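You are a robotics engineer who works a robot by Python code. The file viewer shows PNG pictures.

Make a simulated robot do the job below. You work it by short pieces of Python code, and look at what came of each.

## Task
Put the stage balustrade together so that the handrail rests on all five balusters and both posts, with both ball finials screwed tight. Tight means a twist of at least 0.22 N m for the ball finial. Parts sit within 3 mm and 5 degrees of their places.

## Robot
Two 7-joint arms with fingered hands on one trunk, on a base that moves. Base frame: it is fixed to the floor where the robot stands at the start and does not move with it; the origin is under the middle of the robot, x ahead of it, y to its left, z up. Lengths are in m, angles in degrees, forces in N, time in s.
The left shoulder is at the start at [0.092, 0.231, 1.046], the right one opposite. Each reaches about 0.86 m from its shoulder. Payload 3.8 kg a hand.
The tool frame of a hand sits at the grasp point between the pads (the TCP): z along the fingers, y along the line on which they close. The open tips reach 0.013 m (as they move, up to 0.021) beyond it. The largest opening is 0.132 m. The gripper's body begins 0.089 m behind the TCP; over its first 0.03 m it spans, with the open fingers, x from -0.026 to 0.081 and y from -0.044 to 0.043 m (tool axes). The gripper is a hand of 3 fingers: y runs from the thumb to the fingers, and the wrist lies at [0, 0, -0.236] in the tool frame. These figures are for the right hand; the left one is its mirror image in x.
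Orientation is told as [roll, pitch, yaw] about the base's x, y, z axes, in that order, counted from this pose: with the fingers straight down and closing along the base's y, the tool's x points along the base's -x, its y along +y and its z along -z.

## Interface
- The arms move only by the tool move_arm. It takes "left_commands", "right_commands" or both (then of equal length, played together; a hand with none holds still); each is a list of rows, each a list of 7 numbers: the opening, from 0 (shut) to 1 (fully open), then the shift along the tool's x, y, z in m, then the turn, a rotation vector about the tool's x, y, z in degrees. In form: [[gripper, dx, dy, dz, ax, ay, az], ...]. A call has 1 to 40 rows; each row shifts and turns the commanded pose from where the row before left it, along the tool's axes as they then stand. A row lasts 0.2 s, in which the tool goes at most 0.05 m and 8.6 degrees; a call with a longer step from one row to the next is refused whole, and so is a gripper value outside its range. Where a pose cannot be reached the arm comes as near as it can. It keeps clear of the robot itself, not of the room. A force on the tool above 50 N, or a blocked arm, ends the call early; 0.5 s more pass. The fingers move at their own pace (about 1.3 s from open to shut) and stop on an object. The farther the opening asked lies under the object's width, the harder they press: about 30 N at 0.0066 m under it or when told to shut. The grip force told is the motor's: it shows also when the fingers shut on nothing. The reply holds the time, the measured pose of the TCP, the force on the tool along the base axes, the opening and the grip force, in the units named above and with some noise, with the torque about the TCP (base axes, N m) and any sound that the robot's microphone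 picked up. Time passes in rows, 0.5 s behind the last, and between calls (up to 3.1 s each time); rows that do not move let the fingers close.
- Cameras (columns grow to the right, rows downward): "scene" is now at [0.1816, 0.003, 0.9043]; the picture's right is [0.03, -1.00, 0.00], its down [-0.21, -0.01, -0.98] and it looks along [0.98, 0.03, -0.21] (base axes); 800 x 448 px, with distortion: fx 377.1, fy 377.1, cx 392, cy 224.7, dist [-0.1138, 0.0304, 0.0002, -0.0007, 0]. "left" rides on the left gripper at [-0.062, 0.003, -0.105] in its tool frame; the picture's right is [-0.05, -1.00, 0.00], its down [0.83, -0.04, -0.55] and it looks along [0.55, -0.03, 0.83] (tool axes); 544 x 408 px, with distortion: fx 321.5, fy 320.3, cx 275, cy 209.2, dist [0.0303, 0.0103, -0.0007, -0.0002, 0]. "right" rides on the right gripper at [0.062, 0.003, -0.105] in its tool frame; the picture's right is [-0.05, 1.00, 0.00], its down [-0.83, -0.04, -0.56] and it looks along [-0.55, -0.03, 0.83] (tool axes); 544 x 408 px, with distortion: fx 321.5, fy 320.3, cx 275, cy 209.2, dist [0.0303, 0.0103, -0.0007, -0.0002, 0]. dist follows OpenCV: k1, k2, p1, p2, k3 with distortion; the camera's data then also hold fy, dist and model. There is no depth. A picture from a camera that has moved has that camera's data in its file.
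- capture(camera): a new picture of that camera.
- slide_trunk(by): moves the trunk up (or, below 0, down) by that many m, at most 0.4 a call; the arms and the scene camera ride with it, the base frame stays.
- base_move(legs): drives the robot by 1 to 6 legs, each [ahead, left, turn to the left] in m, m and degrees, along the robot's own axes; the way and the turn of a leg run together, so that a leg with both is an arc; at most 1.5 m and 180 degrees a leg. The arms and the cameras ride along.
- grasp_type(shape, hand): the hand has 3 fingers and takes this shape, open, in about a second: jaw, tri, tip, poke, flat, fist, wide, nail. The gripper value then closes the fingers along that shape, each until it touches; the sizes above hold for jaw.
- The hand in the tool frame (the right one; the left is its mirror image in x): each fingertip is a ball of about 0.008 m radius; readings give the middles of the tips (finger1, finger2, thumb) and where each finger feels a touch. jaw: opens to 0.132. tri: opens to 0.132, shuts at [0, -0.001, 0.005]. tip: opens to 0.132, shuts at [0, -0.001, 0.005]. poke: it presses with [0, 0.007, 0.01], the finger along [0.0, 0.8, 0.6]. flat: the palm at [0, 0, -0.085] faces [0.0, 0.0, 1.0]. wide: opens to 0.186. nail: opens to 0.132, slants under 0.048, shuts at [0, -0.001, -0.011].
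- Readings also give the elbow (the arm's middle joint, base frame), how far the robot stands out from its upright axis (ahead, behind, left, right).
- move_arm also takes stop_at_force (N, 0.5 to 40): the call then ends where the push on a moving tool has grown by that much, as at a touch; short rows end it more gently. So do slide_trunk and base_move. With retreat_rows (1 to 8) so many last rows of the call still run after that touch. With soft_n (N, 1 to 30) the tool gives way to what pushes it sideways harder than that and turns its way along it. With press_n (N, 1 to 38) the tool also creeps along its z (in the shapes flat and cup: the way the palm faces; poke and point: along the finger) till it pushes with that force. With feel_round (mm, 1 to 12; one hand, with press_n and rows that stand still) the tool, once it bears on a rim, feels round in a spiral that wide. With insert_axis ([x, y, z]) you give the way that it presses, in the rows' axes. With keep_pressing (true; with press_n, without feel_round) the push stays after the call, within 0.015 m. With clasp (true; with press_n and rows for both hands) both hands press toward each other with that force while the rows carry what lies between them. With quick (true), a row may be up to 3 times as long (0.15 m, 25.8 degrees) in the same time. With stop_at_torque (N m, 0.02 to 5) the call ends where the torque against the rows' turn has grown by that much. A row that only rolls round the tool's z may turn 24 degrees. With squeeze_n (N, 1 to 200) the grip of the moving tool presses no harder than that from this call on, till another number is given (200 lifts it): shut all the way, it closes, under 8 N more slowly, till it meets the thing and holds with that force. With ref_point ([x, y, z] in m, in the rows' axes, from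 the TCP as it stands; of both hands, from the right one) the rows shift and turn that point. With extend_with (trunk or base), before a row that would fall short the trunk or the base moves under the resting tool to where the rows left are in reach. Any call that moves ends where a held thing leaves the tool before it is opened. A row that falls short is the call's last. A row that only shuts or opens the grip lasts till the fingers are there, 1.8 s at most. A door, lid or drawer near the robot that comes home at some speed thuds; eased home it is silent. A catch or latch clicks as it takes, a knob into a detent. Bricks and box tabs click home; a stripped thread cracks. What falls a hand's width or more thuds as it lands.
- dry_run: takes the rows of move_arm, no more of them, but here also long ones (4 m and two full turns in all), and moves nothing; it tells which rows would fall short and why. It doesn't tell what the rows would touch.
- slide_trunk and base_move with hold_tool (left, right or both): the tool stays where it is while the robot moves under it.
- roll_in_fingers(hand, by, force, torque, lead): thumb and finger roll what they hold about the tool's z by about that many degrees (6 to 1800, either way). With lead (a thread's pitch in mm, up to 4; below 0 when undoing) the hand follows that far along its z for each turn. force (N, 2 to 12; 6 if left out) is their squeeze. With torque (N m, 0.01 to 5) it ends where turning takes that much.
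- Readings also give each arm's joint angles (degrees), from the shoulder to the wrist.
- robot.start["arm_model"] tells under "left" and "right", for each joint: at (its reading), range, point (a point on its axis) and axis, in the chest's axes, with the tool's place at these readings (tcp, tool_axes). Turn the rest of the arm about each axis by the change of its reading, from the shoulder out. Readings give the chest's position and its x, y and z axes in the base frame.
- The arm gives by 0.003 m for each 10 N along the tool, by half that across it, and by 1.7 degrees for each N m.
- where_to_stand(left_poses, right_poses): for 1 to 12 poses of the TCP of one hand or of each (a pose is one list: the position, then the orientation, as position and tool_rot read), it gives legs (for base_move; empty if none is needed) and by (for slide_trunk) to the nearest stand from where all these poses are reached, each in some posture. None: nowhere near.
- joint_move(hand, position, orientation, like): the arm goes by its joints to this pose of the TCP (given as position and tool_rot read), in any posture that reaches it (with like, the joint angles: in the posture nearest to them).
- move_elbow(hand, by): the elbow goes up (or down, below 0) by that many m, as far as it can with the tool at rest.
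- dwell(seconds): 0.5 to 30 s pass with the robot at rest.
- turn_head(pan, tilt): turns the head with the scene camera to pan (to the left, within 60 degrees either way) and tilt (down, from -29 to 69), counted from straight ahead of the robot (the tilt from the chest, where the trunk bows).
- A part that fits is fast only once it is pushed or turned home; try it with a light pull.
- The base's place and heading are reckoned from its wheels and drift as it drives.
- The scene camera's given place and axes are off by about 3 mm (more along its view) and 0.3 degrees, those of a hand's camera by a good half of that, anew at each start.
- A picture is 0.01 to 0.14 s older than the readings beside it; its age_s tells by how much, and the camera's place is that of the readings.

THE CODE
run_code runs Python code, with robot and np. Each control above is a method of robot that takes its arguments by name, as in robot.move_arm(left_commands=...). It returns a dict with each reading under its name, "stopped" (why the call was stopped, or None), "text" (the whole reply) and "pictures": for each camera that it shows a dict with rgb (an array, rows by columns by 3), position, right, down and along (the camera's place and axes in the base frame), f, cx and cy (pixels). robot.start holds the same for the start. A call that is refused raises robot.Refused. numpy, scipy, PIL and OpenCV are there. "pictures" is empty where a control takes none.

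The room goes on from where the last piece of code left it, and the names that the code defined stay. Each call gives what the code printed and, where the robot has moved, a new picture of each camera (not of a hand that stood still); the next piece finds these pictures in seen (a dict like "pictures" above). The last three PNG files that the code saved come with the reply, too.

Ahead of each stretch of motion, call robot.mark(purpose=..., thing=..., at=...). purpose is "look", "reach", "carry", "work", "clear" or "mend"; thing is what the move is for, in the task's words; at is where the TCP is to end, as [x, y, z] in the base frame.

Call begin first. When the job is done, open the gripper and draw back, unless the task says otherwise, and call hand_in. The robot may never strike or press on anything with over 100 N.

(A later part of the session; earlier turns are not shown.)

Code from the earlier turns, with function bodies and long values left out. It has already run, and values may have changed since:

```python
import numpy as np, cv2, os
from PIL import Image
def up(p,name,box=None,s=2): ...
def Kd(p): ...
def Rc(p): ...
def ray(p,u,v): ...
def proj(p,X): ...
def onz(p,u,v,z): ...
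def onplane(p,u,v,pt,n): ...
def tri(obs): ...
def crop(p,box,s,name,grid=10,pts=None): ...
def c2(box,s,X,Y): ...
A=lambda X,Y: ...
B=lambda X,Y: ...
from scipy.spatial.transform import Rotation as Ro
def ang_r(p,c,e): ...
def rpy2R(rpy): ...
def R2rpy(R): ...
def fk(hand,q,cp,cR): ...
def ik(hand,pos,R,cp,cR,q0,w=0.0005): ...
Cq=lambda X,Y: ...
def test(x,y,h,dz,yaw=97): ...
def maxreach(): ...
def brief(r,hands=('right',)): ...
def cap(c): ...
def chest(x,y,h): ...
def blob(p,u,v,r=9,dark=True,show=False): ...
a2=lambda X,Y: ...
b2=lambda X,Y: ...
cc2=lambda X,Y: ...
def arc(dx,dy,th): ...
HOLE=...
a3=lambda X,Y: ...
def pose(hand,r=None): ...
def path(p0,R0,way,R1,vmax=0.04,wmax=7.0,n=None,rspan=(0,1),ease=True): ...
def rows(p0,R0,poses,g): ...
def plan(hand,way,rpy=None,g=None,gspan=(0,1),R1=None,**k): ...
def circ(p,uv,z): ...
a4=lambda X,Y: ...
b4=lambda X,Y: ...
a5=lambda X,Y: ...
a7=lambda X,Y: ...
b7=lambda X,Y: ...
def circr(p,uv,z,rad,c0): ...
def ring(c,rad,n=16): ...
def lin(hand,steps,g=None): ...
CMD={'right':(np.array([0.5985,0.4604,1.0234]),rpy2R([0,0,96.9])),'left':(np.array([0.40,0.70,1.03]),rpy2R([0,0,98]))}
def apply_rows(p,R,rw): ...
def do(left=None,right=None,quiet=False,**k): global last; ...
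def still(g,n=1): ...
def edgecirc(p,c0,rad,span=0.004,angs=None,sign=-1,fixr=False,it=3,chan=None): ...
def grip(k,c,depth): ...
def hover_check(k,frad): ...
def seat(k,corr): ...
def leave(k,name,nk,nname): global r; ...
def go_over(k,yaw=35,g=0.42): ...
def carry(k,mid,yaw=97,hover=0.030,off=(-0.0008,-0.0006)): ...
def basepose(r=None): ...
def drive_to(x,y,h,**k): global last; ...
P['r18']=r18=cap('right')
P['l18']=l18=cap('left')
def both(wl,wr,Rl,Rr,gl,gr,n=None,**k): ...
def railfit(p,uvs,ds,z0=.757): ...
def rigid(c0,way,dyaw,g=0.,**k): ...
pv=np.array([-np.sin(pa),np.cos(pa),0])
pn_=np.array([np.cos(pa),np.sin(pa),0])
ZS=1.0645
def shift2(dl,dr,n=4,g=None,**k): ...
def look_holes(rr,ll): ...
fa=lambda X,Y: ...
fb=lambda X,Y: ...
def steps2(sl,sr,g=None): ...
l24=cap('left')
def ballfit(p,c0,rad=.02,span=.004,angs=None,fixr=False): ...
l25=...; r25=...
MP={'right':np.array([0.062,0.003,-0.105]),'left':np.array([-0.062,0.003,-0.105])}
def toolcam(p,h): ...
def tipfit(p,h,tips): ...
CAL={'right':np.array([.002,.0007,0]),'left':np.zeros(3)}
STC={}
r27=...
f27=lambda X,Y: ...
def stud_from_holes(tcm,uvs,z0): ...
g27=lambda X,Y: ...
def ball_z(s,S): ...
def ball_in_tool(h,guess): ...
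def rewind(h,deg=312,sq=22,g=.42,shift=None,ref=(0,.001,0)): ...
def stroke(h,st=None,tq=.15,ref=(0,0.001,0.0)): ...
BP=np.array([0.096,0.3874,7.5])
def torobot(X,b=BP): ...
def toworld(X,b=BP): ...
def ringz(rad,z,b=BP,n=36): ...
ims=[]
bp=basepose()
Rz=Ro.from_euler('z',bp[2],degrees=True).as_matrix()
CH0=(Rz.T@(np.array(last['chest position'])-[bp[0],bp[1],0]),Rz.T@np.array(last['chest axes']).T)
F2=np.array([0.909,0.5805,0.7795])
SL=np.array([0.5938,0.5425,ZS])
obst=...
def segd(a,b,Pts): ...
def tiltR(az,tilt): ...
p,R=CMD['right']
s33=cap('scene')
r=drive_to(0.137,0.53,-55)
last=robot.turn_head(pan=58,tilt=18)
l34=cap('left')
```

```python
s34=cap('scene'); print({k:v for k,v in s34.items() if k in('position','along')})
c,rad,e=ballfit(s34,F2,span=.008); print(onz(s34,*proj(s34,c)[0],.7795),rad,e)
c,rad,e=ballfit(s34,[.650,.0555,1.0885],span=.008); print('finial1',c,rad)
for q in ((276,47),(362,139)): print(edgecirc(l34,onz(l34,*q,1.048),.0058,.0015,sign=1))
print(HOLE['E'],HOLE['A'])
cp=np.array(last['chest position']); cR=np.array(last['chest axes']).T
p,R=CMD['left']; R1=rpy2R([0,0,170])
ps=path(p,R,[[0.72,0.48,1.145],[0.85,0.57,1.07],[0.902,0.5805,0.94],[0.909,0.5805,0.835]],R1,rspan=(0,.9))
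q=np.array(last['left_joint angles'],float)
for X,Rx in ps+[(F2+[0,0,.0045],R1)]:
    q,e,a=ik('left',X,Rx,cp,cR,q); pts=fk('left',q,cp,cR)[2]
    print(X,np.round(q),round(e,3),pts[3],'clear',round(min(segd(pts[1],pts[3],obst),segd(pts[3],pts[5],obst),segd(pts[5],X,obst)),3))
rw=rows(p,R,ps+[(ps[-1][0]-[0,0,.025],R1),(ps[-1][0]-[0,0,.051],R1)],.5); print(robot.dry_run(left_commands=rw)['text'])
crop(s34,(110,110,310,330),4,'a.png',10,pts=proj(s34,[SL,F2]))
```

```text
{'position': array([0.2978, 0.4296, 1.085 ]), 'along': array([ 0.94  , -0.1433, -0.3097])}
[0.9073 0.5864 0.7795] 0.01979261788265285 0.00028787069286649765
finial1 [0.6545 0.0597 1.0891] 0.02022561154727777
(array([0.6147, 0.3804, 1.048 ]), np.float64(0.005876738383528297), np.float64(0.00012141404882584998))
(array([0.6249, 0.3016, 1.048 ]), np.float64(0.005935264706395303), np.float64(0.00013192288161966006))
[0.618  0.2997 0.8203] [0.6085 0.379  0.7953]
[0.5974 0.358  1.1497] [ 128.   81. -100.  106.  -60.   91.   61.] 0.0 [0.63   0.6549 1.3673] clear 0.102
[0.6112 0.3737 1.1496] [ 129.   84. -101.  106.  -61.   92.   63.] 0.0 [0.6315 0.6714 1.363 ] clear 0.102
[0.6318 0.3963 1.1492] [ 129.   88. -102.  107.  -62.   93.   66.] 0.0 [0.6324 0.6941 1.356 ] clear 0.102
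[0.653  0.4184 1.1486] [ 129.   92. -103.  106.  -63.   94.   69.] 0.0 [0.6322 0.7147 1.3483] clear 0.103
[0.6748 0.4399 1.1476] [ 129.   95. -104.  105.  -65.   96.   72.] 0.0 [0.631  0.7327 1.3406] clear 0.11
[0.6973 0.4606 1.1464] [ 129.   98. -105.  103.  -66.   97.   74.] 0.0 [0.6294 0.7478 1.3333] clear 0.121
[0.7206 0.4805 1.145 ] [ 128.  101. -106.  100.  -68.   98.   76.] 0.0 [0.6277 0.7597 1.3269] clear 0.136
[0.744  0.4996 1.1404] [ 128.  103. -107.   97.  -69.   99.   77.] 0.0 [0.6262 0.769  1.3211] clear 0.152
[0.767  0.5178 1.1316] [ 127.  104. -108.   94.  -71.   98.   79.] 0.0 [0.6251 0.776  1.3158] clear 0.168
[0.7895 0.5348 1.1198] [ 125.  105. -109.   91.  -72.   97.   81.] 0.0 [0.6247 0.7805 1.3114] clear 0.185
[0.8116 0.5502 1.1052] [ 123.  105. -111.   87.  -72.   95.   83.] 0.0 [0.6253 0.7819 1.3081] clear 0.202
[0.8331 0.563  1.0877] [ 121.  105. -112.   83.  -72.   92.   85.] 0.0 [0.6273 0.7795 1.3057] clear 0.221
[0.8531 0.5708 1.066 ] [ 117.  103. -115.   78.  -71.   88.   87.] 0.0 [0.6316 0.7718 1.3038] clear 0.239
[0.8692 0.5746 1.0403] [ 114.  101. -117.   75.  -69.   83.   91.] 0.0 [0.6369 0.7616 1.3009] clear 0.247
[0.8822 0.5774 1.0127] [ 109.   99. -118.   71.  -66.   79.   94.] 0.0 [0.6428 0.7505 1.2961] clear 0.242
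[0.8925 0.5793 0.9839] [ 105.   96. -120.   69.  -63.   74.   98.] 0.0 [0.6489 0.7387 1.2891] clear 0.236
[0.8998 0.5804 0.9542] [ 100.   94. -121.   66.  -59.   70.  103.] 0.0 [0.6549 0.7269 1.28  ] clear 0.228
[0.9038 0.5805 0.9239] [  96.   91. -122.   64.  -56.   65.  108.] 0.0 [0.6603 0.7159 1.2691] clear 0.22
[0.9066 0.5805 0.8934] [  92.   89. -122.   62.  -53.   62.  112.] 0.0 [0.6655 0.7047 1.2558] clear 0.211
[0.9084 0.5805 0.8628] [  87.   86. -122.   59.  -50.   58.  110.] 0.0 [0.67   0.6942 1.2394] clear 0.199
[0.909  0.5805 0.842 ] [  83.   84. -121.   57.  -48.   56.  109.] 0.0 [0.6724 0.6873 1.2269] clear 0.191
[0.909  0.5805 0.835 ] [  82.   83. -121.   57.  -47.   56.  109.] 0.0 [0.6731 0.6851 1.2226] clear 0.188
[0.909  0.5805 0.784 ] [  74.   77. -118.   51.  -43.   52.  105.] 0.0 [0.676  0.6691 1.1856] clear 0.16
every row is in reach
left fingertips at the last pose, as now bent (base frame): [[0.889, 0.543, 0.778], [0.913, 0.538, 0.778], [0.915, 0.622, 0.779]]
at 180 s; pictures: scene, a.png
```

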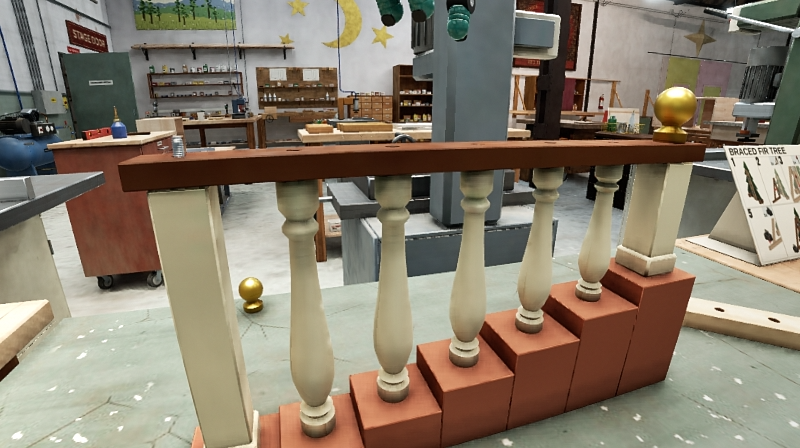

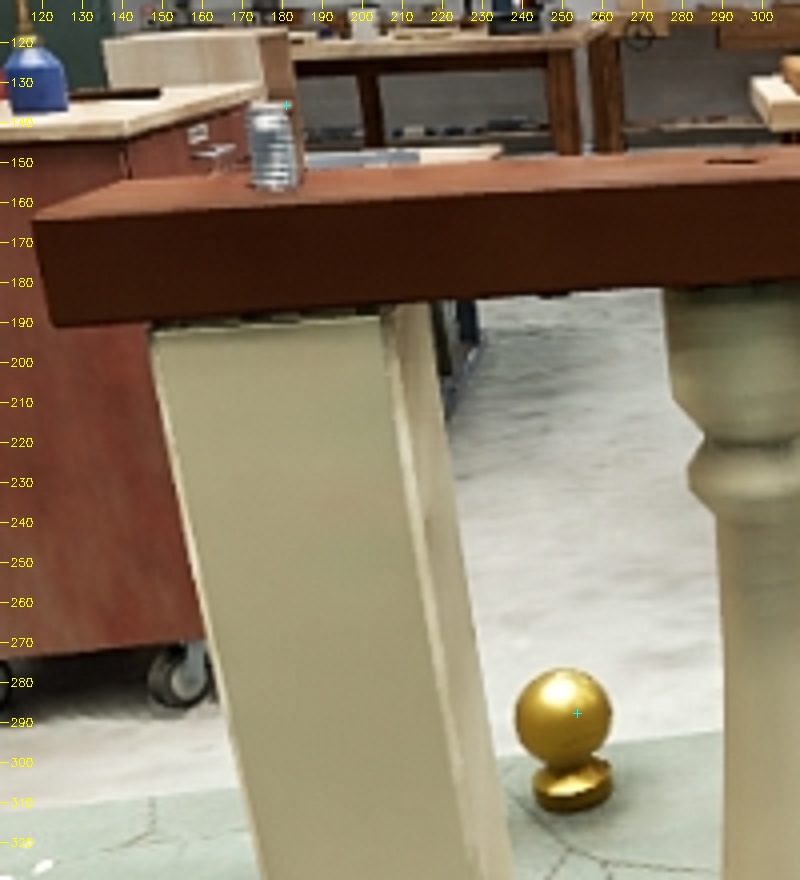

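```python
p,R=CMD['left']; R1=rpy2R([0,0,170])
ps=path(p,R,[[0.72,0.48,1.145],[0.85,0.573,1.07],[0.904,0.586,0.94],[0.911,0.587,0.835]],R1,rspan=(0,.92),wmax=8)
r=do(left=rows(p,R,ps,.5)); l35=cap('left'); s35=cap('scene')
tcl=toolcam(l35,'left'); c,rad,e=ballfit(tcl,[0,0,.055],span=.008); c,rad,e=ballfit(tcl,c,span=.003); print(c,rad,e,MP['left']+(c-MP['left'])*.01993/rad)
crop(l35,(110,70,420,260),5,'a.png',10,pts=np.r_[[q for t_ in last['left_fingertips'] for q in proj(tcl,ring(t_,.008,12))]]); print(last['left_fingertips'])
```

```text
t=184.6 stopped=None base=[0.1438, 0.5331, -54.5] trunk=[-0.48, 0.002]
 left: p=[0.9106, 0.5886, 0.8342] rot=[0.0, -0.2, 170.0] F=[-0.3, 0.0, -0.6] M=[-0.02, 0.0, -0.01] open=0.0648 grip=0.1 q=[80.1, 82.7, -119.4, 54.7, -46.6, 56.6, 107.1] elbow=[0.6707, 0.6869, 1.2164]
 left joints allow a turn about the tool's z of: [280.0, -70.0]
[-0.0011  0.0012  0.0555] 0.02028639558370924 0.00010231332256403197 [-0.0022  0.0012  0.0526]
[[-0.0114, 0.0408, 0.0051], [0.0124, 0.0412, 0.005], [-0.0006, -0.0413, 0.0034]]
at 185 s; pictures: scene, left, a.png
```

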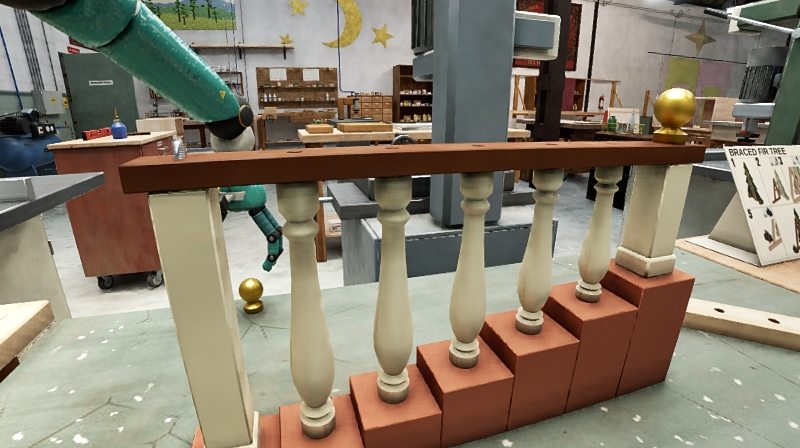

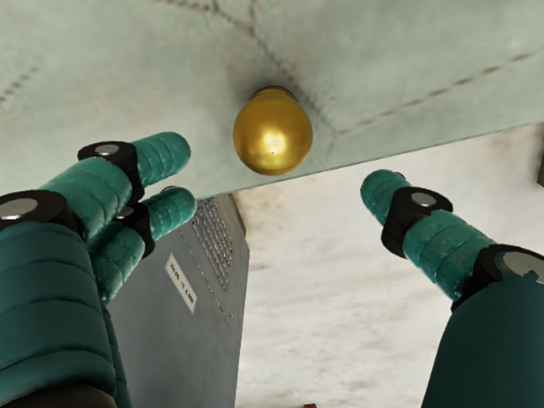

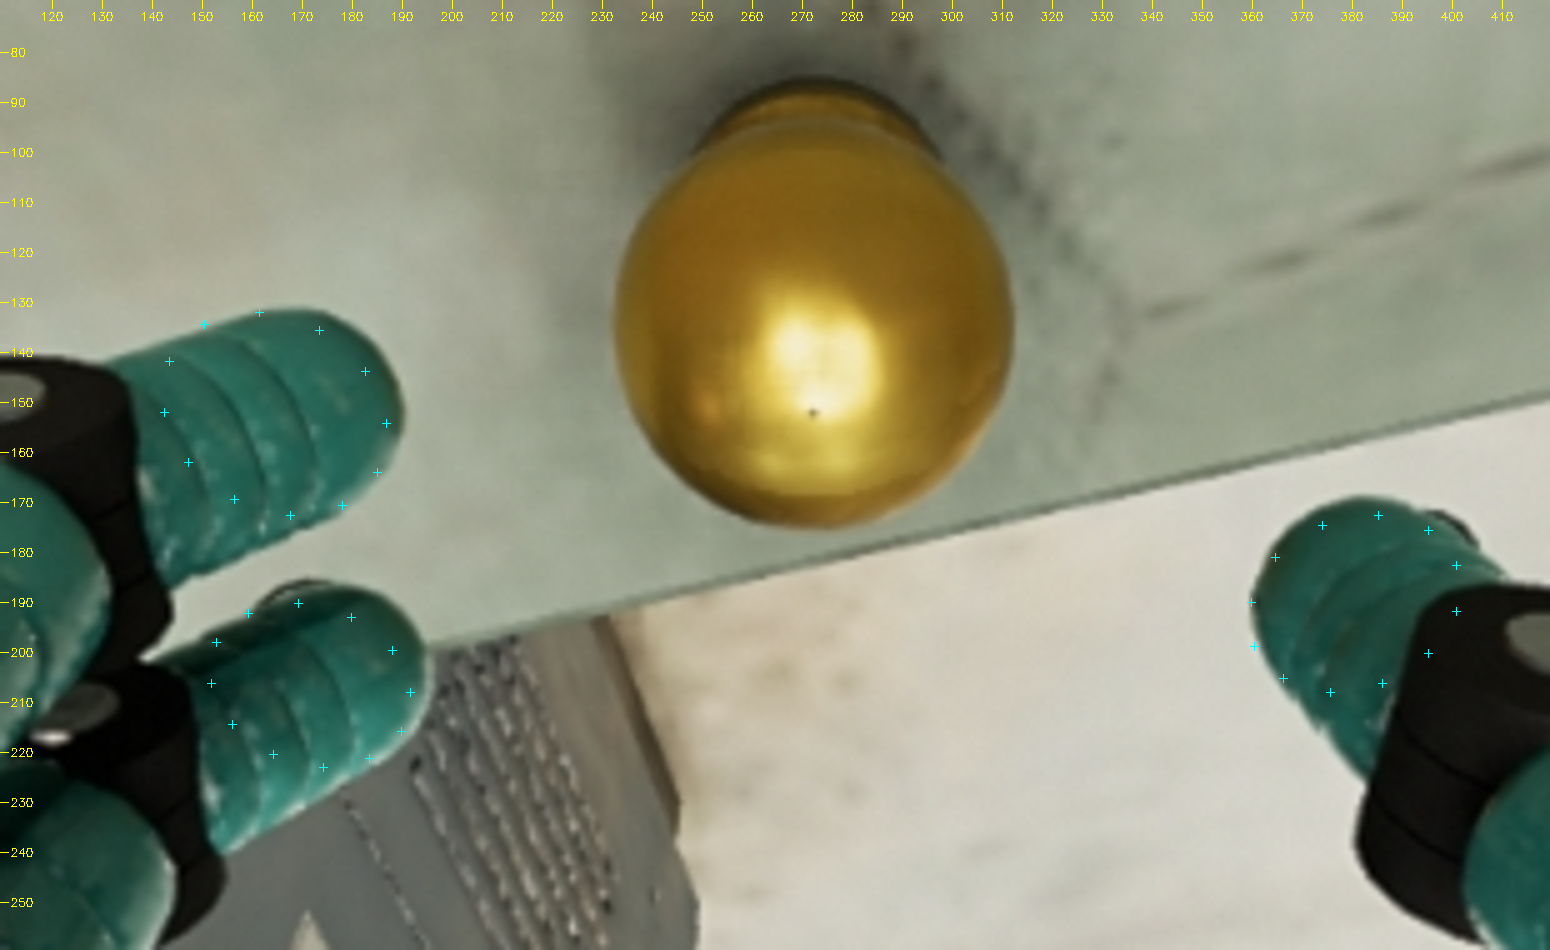

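```python
CAL['left']=np.array([-.0009,-.0008,0])
p,R=CMD['left']; t=p+R@np.array([-.0009,.001,.0497])
r=do(left=rows(p,R,path(p,R,[t],R,vmax=.02),.5)+still(0.,3),squeeze_n=28); print(r['left_fingertips'])
l36=cap('left'); tcl=toolcam(l36,'left'); c,rad,e=ballfit(tcl,[-0.001,0.,.0045],span=.004); print('ball in tool',c,rad,e,ball_in_tool('left',c))
print('base',edgecirc(tcl,[-.001,0,.0345],.0165,.003,angs=180+np.arange(-50,51,4),fixr=True,sign=-1))
crop(l36,(180,90,380,270),5,'a.png',10)
cp=np.array(last['chest position']); cR=np.array(last['chest axes']).T; q=np.array(last['left_joint angles'],float)
for yaw in (170,190,210,230):
    q,e,a=ik('left',np.array([.598,.546,1.1]),rpy2R([0,0,yaw]),cp,cR,q); print(yaw,np.round(q),e,fk('left',q,cp,cR)[2][3])
```

```text
t=187.7 stopped=None base=[0.1438, 0.533, -54.5] trunk=[-0.48, 0.002]
 left: p=[0.9102, 0.5861, 0.7854] rot=[0.0, -0.2, 170.0] F=[0.0, 0.5, 0.0] M=[0.0, -0.02, -0.02] open=0.0337 grip=27.6 q=[74.1, 77.4, -120.1, 49.7, -40.6, 52.5, 103.7] elbow=[0.6753, 0.67, 1.1816]
 left_mean force: [0.23, -0.23, 0.16]
 left_touch: [[-0.0082, 0.0195, 0.005], [0.0099, 0.0186, 0.0052], [-0.0006, -0.0182, 0.0039]]
 right_mean force: [-0.06, -0.3, -0.26]
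 left joints allow a turn about the tool's z of: [280.0, -70.0]
[[-0.0122, 0.024, 0.0046], [0.0121, 0.0243, 0.0049], [-0.0001, -0.0249, 0.0032]]
ball in tool [-0.0008  0.0009  0.0044] 0.02003955135348244 0.0001222759563975093 (array([-0.0002,  0.0017,  0.0039]), np.float64(0.00014992272196717046))
base (array([-0.0006,  0.0005,  0.0345]), 0.0165, np.float64(4.833821874674001e-05))
170 [ 90. 119. -64. 133. -62.  93. 172.] 6.831511507787893e-06 [0.5824 0.8434 1.3092]
190 [ 31. 144. -22. 130. -44.  67. 172.] 3.86121524888104e-06 [0.4913 0.8087 1.4314]
210 [ 26. 147. -28. 125. -33.  65. 172.] 0.013153093622816072 [0.4838 0.7962 1.4423]
230 [ 23. 147. -35. 119. -23.  63. 172.] 0.029997161306026348 [0.4913 0.7884 1.442 ]
at 188 s; pictures: scene, left, a.png
```

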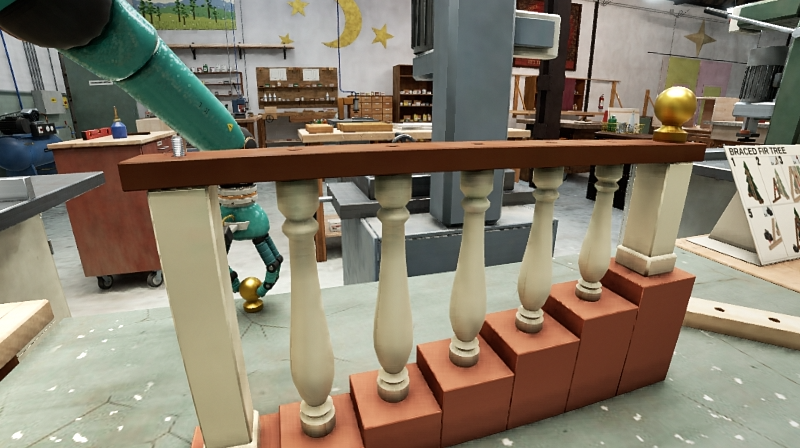

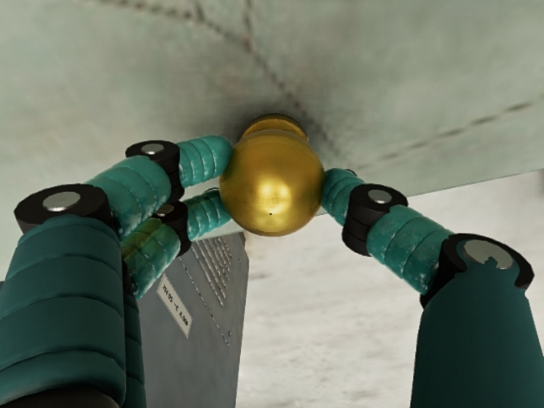

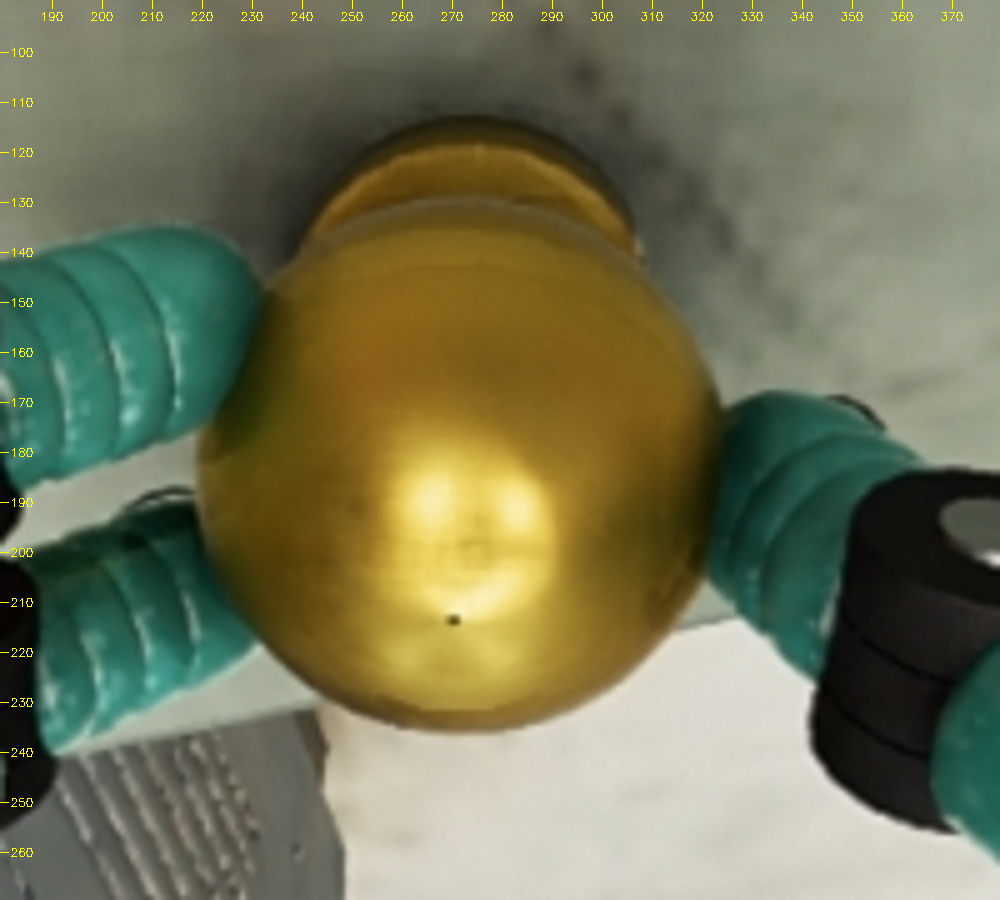

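```python
robot.mark(purpose="carry",thing="far ball finial",at=[0.596,0.546,1.099])
R1=rpy2R([0,0,97.3]); end=np.array([0.5958,0.5458,1.116])-R1@np.array([0,.0014,0])
p,R=CMD['left']; ps=path(p,R,[p+[0,0,.05],[0.875,0.58,1.0],[0.77,0.565,1.115],[0.64,0.551,1.131],end],R1,rspan=(.1,.92))
q=np.array(last['left_joint angles'],float)
for X,Rx in ps[::3]+ps[-1:]:
    q,e,a=ik('left',X,Rx,cp,cR,q); pts=fk('left',q,cp,cR)[2]; print(X,np.round(q),round(e,3),pts[3],round(min(segd(pts[1],pts[3],obst),segd(pts[3],pts[5],obst)),3))
rw=rows(p,R,ps,0.); t=robot.dry_run(left_commands=rw)['text']; print(len(rw),t)
if t.startswith('every'):
    r=do(left=rw); l37=cap('left'); s37=cap('scene'); tcl=toolcam(l37,'left'); print(ballfit(tcl,c,span=.004))
    crop(l37,(180,30,380,400),3,'a.png',10); crop(s37,(120,30,240,175),7,'b.png',10)
```

```text
[0.9099 0.5862 0.7939] [  75.   78. -120.   51.  -41.   53.  104.] 0.0 [0.6735 0.6709 1.1926] 0.166
[0.9045 0.5852 0.8946] [  91.   89. -121.   62.  -53.   62.  104.] 0.0 [0.6625 0.7086 1.2561] 0.213
[0.8738 0.5798 1.0031] [ 106.  100. -114.   74.  -67.   78.   96.] 0.0 [0.6393 0.7577 1.2923] 0.243
[0.8083 0.5701 1.0935] [ 116.  109. -105.   89.  -73.   94.   91.] 0.0 [0.6175 0.7984 1.3002] 0.258
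[0.703  0.5577 1.1269] [122. 115. -98. 111. -70. 102.  92.] 0.0 [0.6001 0.8295 1.2929] 0.265
[0.6048 0.5469 1.1198] [126. 117. -95. 130. -64. 100. 101.] 0.0 [0.5948 0.8382 1.2894] 0.267
[0.5972 0.546  1.116 ] [126. 117. -95. 132. -64. 100. 102.] 0.0 [0.5947 0.8383 1.2894] 0.267
17 every row is in reach
left fingertips at the last pose, as now bent (base frame): [[0.571, 0.555, 1.111], [0.574, 0.531, 1.111], [0.62, 0.549, 1.113]]
t=191.5 stopped=None base=[0.1438, 0.533, -54.5] trunk=[-0.48, 0.002]
 left: p=[0.5961, 0.5452, 1.1147] rot=[-0.1, 0.2, 97.3] F=[-0.4, -0.2, -0.3] M=[-0.02, -0.04, -0.02] open=0.0337 grip=27.6 q=[129.7, 117.4, -98.2, 132.5, -64.1, 100.1, 102.7] elbow=[0.5959, 0.8379, 1.2872]
 left_touch: [[-0.0089, 0.0203, 0.0049], [0.0101, 0.0206, 0.0043], [-0.0013, -0.018, 0.0041]]
 left joints allow a turn about the tool's z of: [270.0, -70.0]
(array([-0.0008,  0.0011,  0.0044]), np.float64(0.020109668492736935), np.float64(0.00013619316722835595))
at 192 s; pictures: scene, left, a.png, b.png
```

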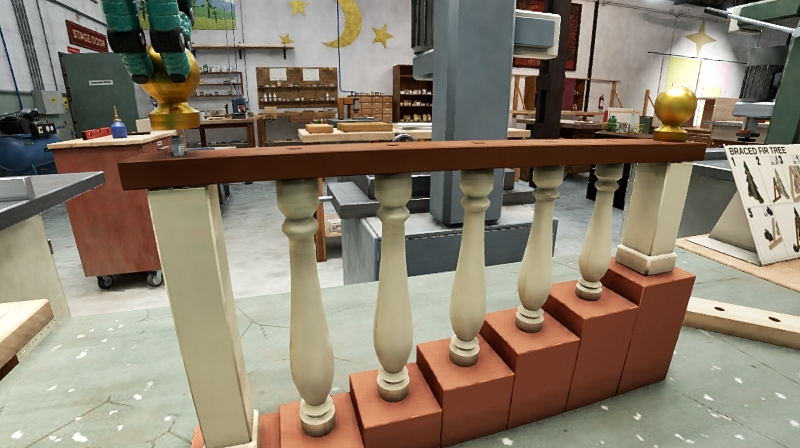

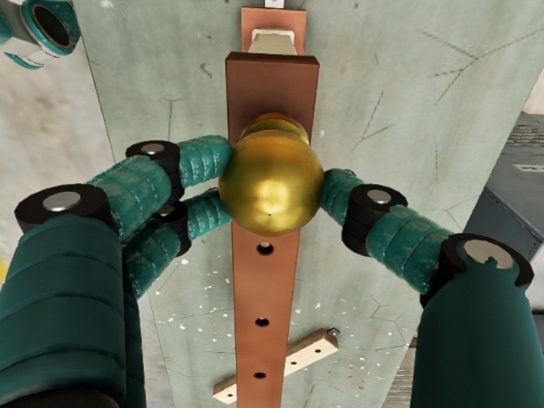

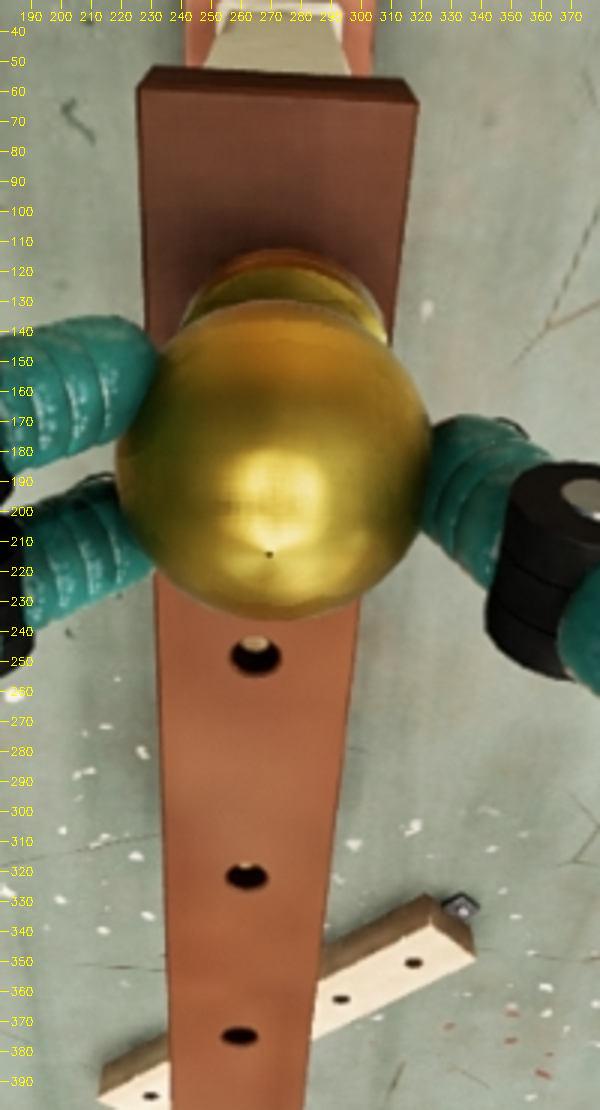

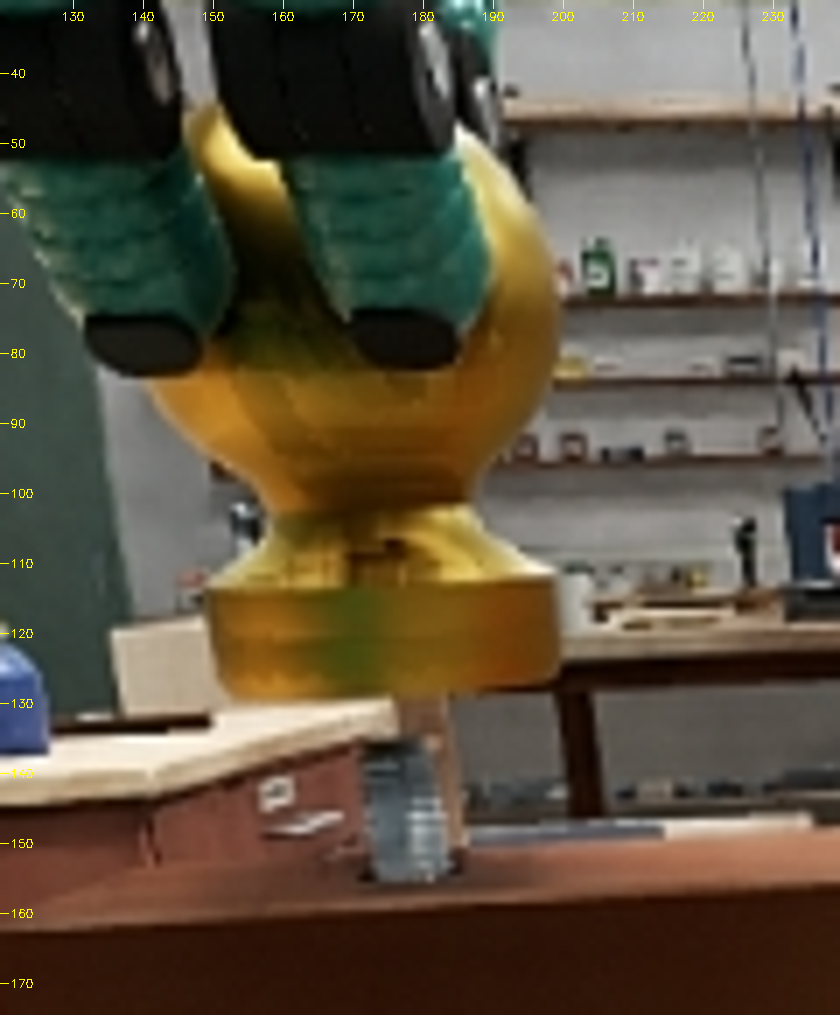

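```python
zr=0.067
hs=[edgecirc(tcl,onz(tcl,*q,zr),.0058,.0015,sign=1) for q in [(264.8,248.3),(262,321.7),(259.5,375)]]
for h in hs: print(h)
d=(hs[0][0]-hs[2][0]); print('pitch',np.linalg.norm(d)/2); d/=np.linalg.norm(d); print('stud hole by holes',hs[0][0]+d*.085)
f37=lambda X,Y:c2((180,30),3,X,Y); e1,e2=onz(tcl,*f37(137,89),zr),onz(tcl,*f37(419,104),zr); print('rail end',(e1+e2)/2,np.linalg.norm(e1-e2))
print('base',edgecirc(tcl,[-.001,0,.0345],.0165,.003,angs=180+np.arange(-50,51,4),fixr=True,sign=-1))
t24=toolcam(l24,'left'); print('seated: hole',edgecirc(t24,onz(t24,283,84,-.0026),.0053,.0008,angs=180+np.arange(-100,101,5),sign=1,fixr=True),'stud',STC['left'][1])
g37=lambda X,Y:c2((120,30),7,X,Y); S=np.array([.596,.546,0]); n=S-s37['position']*[1,1,0]; n/=np.linalg.norm(n); lat=np.array([n[1],-n[0],0])
a=(onplane(s37,*g37(212,640),S,n)+onplane(s37,*g37(560,632),S,n))/2; b=(onplane(s37,*g37(364,790),S,n)+onplane(s37,*g37(441,785),S,n))/2
print(lat,(a-b)@lat,a,b, 'lat in tool',CMD['left'][1].T@lat)
```

```text
(array([0.0861, 0.0022, 0.067 ]), np.float64(0.005883967856327378), np.float64(0.0002832495078513546))
(array([0.1664, 0.0019, 0.067 ]), np.float64(0.005614876586898549), np.float64(0.00015642725558339928))
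(array([0.2469, 0.0016, 0.067 ]), np.float64(0.005454063984999748), np.float64(0.0003188619221040687))
pitch 0.08039890013884937
stud hole by holes [0.0011 0.0025 0.067 ]
rail end [-0.0343  0.0027  0.067 ] 0.04599782218467761
base (array([-0.0005,  0.0007,  0.0345]), 0.0165, np.float64(5.2926208483628054e-05))
seated: hole (array([-0.0395, -0.0011, -0.0026]), 0.0053, np.float64(4.2475087762327376e-05)) stud [-0.0396 -0.0006 -0.0191]
[ 0.3636 -0.9315  0.    ] 0.000825638012981016 [0.5959 0.5462 1.0748] [0.5956 0.5469 1.0589] lat in tool [ 0.9702 -0.2423  0.    ]
at 192 s; pictures: none, as the robot has not moved
```

```python
rw=[[0.,.0001,.0012,.0012,0,0,0],[0.,0,.001,.0015,0,0,0]]+[[0.,0,0,.002,0,0,0]]*11
r=do(left=rw,stop_at_force=4); l38=cap('left'); s38=cap('scene'); print(CMD['left'][0])
SB2=[.596,.5465,1.093]; print(ball_z(s38,SB2),ball_in_tool('left',[-.001,.001,.0045]))
crop(s38,(120,30,240,175),7,'b.png',10)
```

```text
t=194.3 stopped=stopped in row 11 (left hand): the force on the tool changed by as much as was asked; the commanded pose now lies on the row's line, as far along as the tool got base=[0.1438, 0.533, -54.5] trunk=[-0.479, 0.003]
 left: p=[0.5952, 0.546, 1.1001] rot=[0.2, 0.1, 97.2] F=[0.2, -0.8, 1.6] M=[-0.01, 0.12, -0.03] open=0.0337 grip=27.7 q=[127.8, 118.1, -99.0, 134.0, -65.4, 97.8, 102.6] elbow=[0.5961, 0.8391, 1.2824]
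 left_touch: [[-0.0091, 0.02, 0.0046], [0.0099, 0.0188, 0.0052], [-0.0009, -0.0178, 0.0032]]
 left joints allow a turn about the tool's z of: [270.0, -70.0]
 stopped in row 11 (left hand): the force on the tool changed by as much as was asked; the commanded pose now lies on the row's line, as far along as the tool got
[0.595  0.5456 1.1001]
[0.5959 0.5467 1.0935] (array([-0.0001,  0.0018,  0.0039]), np.float64(0.0001903071606367711))
at 194 s; pictures: scene, left, b.png
```

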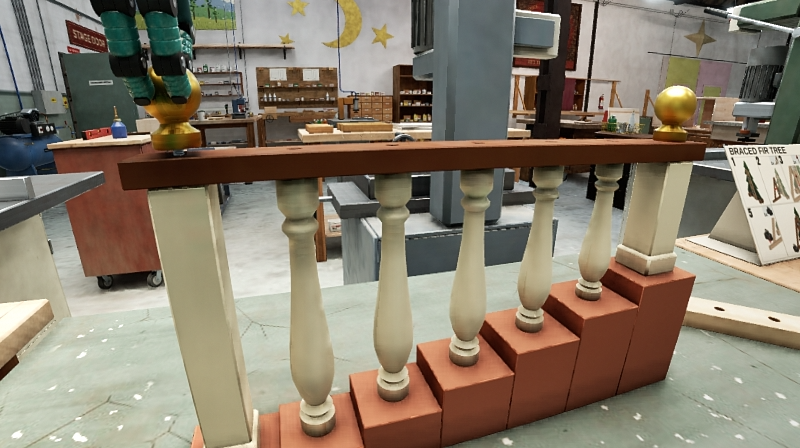

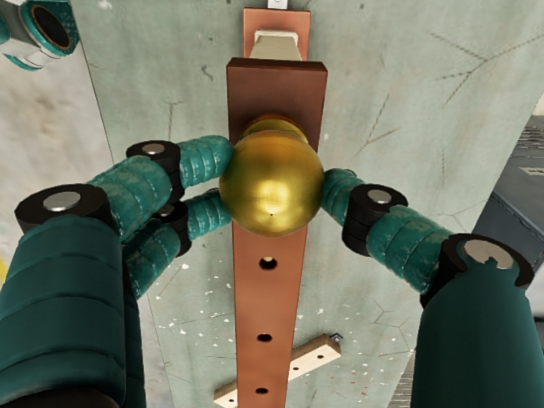

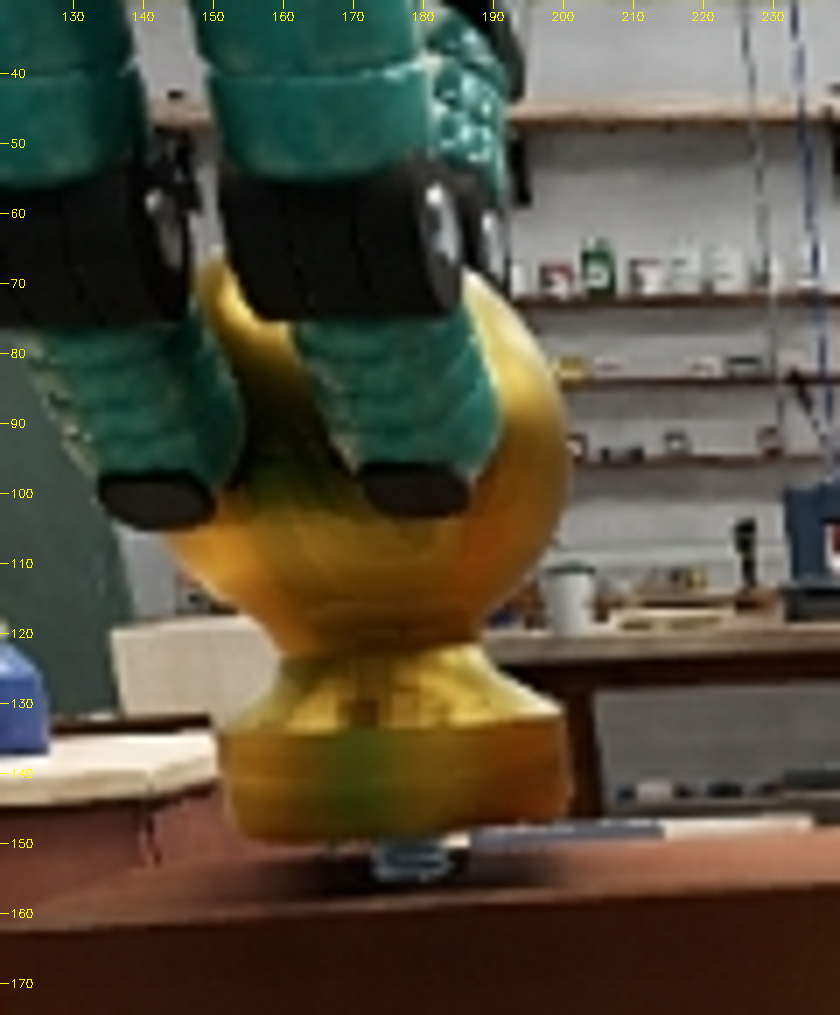

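```python
robot.mark(purpose="work",thing="far ball finial",at=[0.595,0.5456,1.094])
rw=[[0.,0,0,0,0,0,a] for a in [12]+[24]*10+[10]]
t=robot.dry_run(left_commands=rw)['text']; print(t)
if t.startswith('every'):
    r=do(left=rw,press_n=3,stop_at_torque=0.2,ref_point=[0,0.0014,0]); s39=cap('scene')
    print(ball_z(s39,SB2),ball_in_tool('left',[-.001,.001,.0045])); crop(s39,(120,50,240,175),7,'b.png',10)
```

```text
every row is in reach
left fingertips at the last pose, as now bent (base frame): [[0.589, 0.52, 1.095], [0.612, 0.526, 1.096], [0.588, 0.568, 1.097]]
t=197.7 stopped=None base=[0.1438, 0.533, -54.5] trunk=[-0.479, 0.003]
 left: p=[0.5923, 0.5463, 1.0998] rot=[0.0, -0.1, -165.1] F=[-2.2, -2.1, 2.5] M=[-0.12, -0.01, 0.07] open=0.0334 grip=27.6 q=[116.4, 118.2, -88.0, 134.6, -64.1, 96.3, -160.0] elbow=[0.594, 0.8442, 1.2886]
 left_touch: [[-0.0089, 0.0196, 0.0051], [0.0096, 0.0182, 0.0051], [-0.0005, -0.0182, 0.0042]]
 left joints allow a turn about the tool's z of: [10.0, -330.0]
[0.5954 0.5481 1.0939] (array([-0.0002,  0.0016,  0.0038]), np.float64(8.71297918074815e-05))
at 198 s; pictures: scene, left, b.png
```

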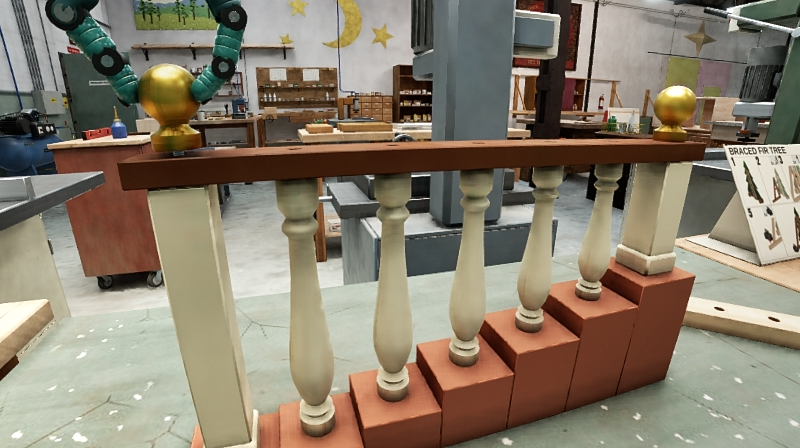

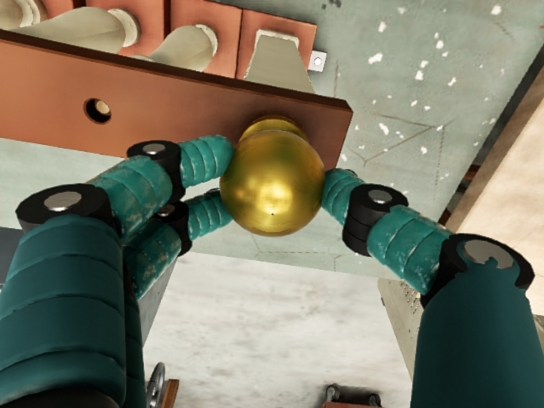

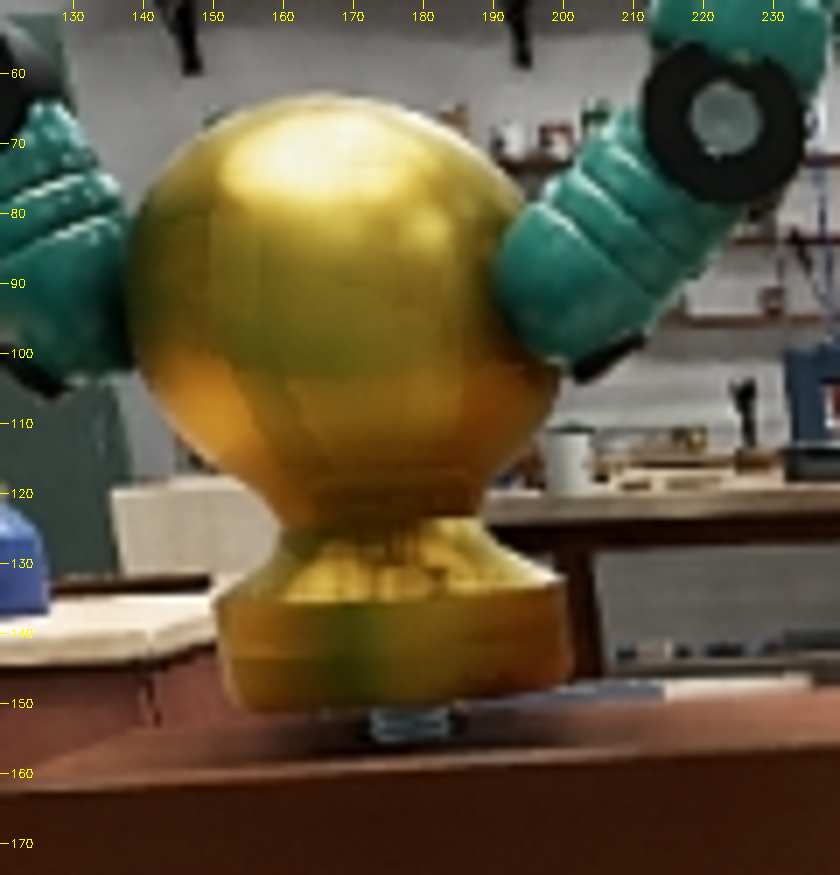

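```python
def rewind2(h,shift,ref,sq=22,g=.42):
    rw=still(g)+[[g]+[float(x) for x in shift]+[0,0,-6]]+[[g,0,0,0,0,0,a] for a in [-16]+[-24]*12+[-12]]+still(0.,2)
    return do(**{h:rw},squeeze_n=sq,ref_point=[float(x) for x in ref],quiet=True)
def base_bottom(s):
    # lower edge of the finial's collar, as a height on the stud's axis
    a=s['rgb'].astype(float); col=(a[125:165,160:168,0]+a[125:165,160:168,1]-2*a[125:165,160:168,2]).mean(1)
    return None
ref=(0,.0013,0); R=CMD['left'][1]; sh=R.T@np.array([-.0003,-.0006,0])+[0,0,-.0003]
for i in range(3):
    r=rewind2('left',sh,ref); b,e=ball_in_tool('left',[-.001,.001,.0045])
    print('regrip',r['stopped'],r['left_position'],r['left_tool_rot'],r['left_wrist_force'],r['left_grip_force'],r['left_joint angles'][6],b)
    if r['stopped']: break
    r=stroke('left',st=[12]+[24]*12+[16,6],ref=ref); s40=cap('scene'); b,e=ball_in_tool('left',[-.001,.001,.0045]); print(ball_z(s40,SB2),b)
    if r['stopped']: break
    sh=np.array([0,0,np.clip(b[2]-.0038+.0008,-.003,.0016)])
crop(s40,(120,50,240,175),7,'b.png',10)
```

```text
regrip None [0.5925, 0.5458, 1.0991] [0.3, 0.3, 157.2] [0.1, 0.0, -0.3] 22.4 161.0 [-0.0003  0.001   0.0034]
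stroke: None [0.593, 0.5455, 1.0985] [0.3, -0.1, -164.7] F [0.3, 0.5, -0.7] M [0.02, 0.0, 0.01] grip 21.7 [[-0.0119, 0.0221, 0.0055], [0.012, 0.0247, 0.0044], [-0.0007, -0.0236, 0.0037]] q7 -160.0
[0.5953 0.5482 1.0927] [-0.0002  0.001   0.0037]
regrip None [0.593, 0.5459, 1.098] [0.0, 0.1, 157.4] [-0.7, -0.6, -0.7] 15.3 161.7 [0.0004 0.0011 0.003 ]
stroke: None [0.5922, 0.5446, 1.0978] [0.0, 0.0, -165.0] F [-2.9, -1.0, -0.7] M [-0.05, -0.01, 0.03] grip 22.4 [[-0.0117, 0.0229, 0.0055], [0.0117, 0.025, 0.0045], [0.0001, -0.025, 0.0026]] q7 -160.1
[0.5954 0.548  1.0917] [0.0005 0.001  0.0037]
regrip None [0.593, 0.547, 1.0967] [-0.1, 0.2, 157.2] [0.4, 0.4, 0.3] 15.0 161.2 [-0.0008  0.002   0.0036]
stroke: None [0.5929, 0.5468, 1.0963] [0.0, -0.2, -164.7] F [0.4, -1.2, 0.2] M [0.02, -0.05, 0.04] grip 15.0 [[-0.0119, 0.0252, 0.0051], [0.0116, 0.0244, 0.0043], [-0.0002, -0.0244, 0.0042]] q7 -160.1
[0.5954 0.5481 1.0906] [-0.0011  0.0017  0.0044]
at 227 s; pictures: scene, b.png
```

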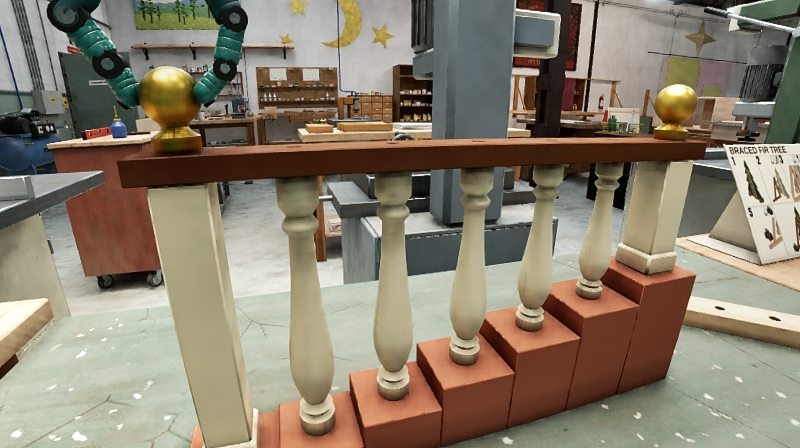

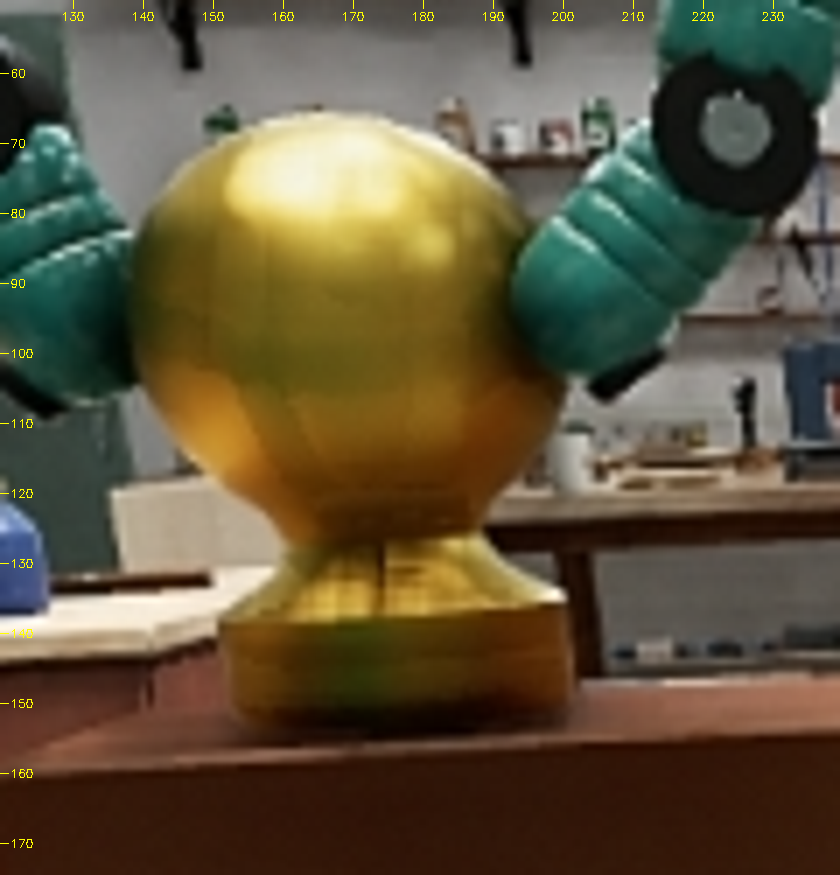

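```python
r=rewind2('left',[0,0,.0012],ref,sq=24); print(r['stopped'],r['left_position'],r['left_wrist_force'],r['left_grip_force'],r['left_joint angles'][6])
r=stroke('left',st=[12]+[24]*7+[18,12]+[7]*16,tq=.13,ref=ref); s41=cap('scene'); print(ball_z(s41,SB2)); crop(s41,(120,50,240,175),7,'b.png',10)
```

```text
None [0.593, 0.5478, 1.0955] [-0.6, 1.1, 0.2] 24.5 160.9
stroke: stopped in row 18 (left hand): the torque grew by the amount asked; the commanded pose is now the measured one [0.5894, 0.5464, 1.095] [-0.2, -0.1, -101.8] F [-0.2, 0.2, -1.3] M [-0.01, -0.02, -0.08] grip 24.0 [[-0.0109, 0.0243, 0.0055], [0.0126, 0.0236, 0.0054], [0.0005, -0.0232, 0.004]] q7 -96.6
[0.5963 0.5458 1.09  ]
at 237 s; pictures: scene, left, b.png
```

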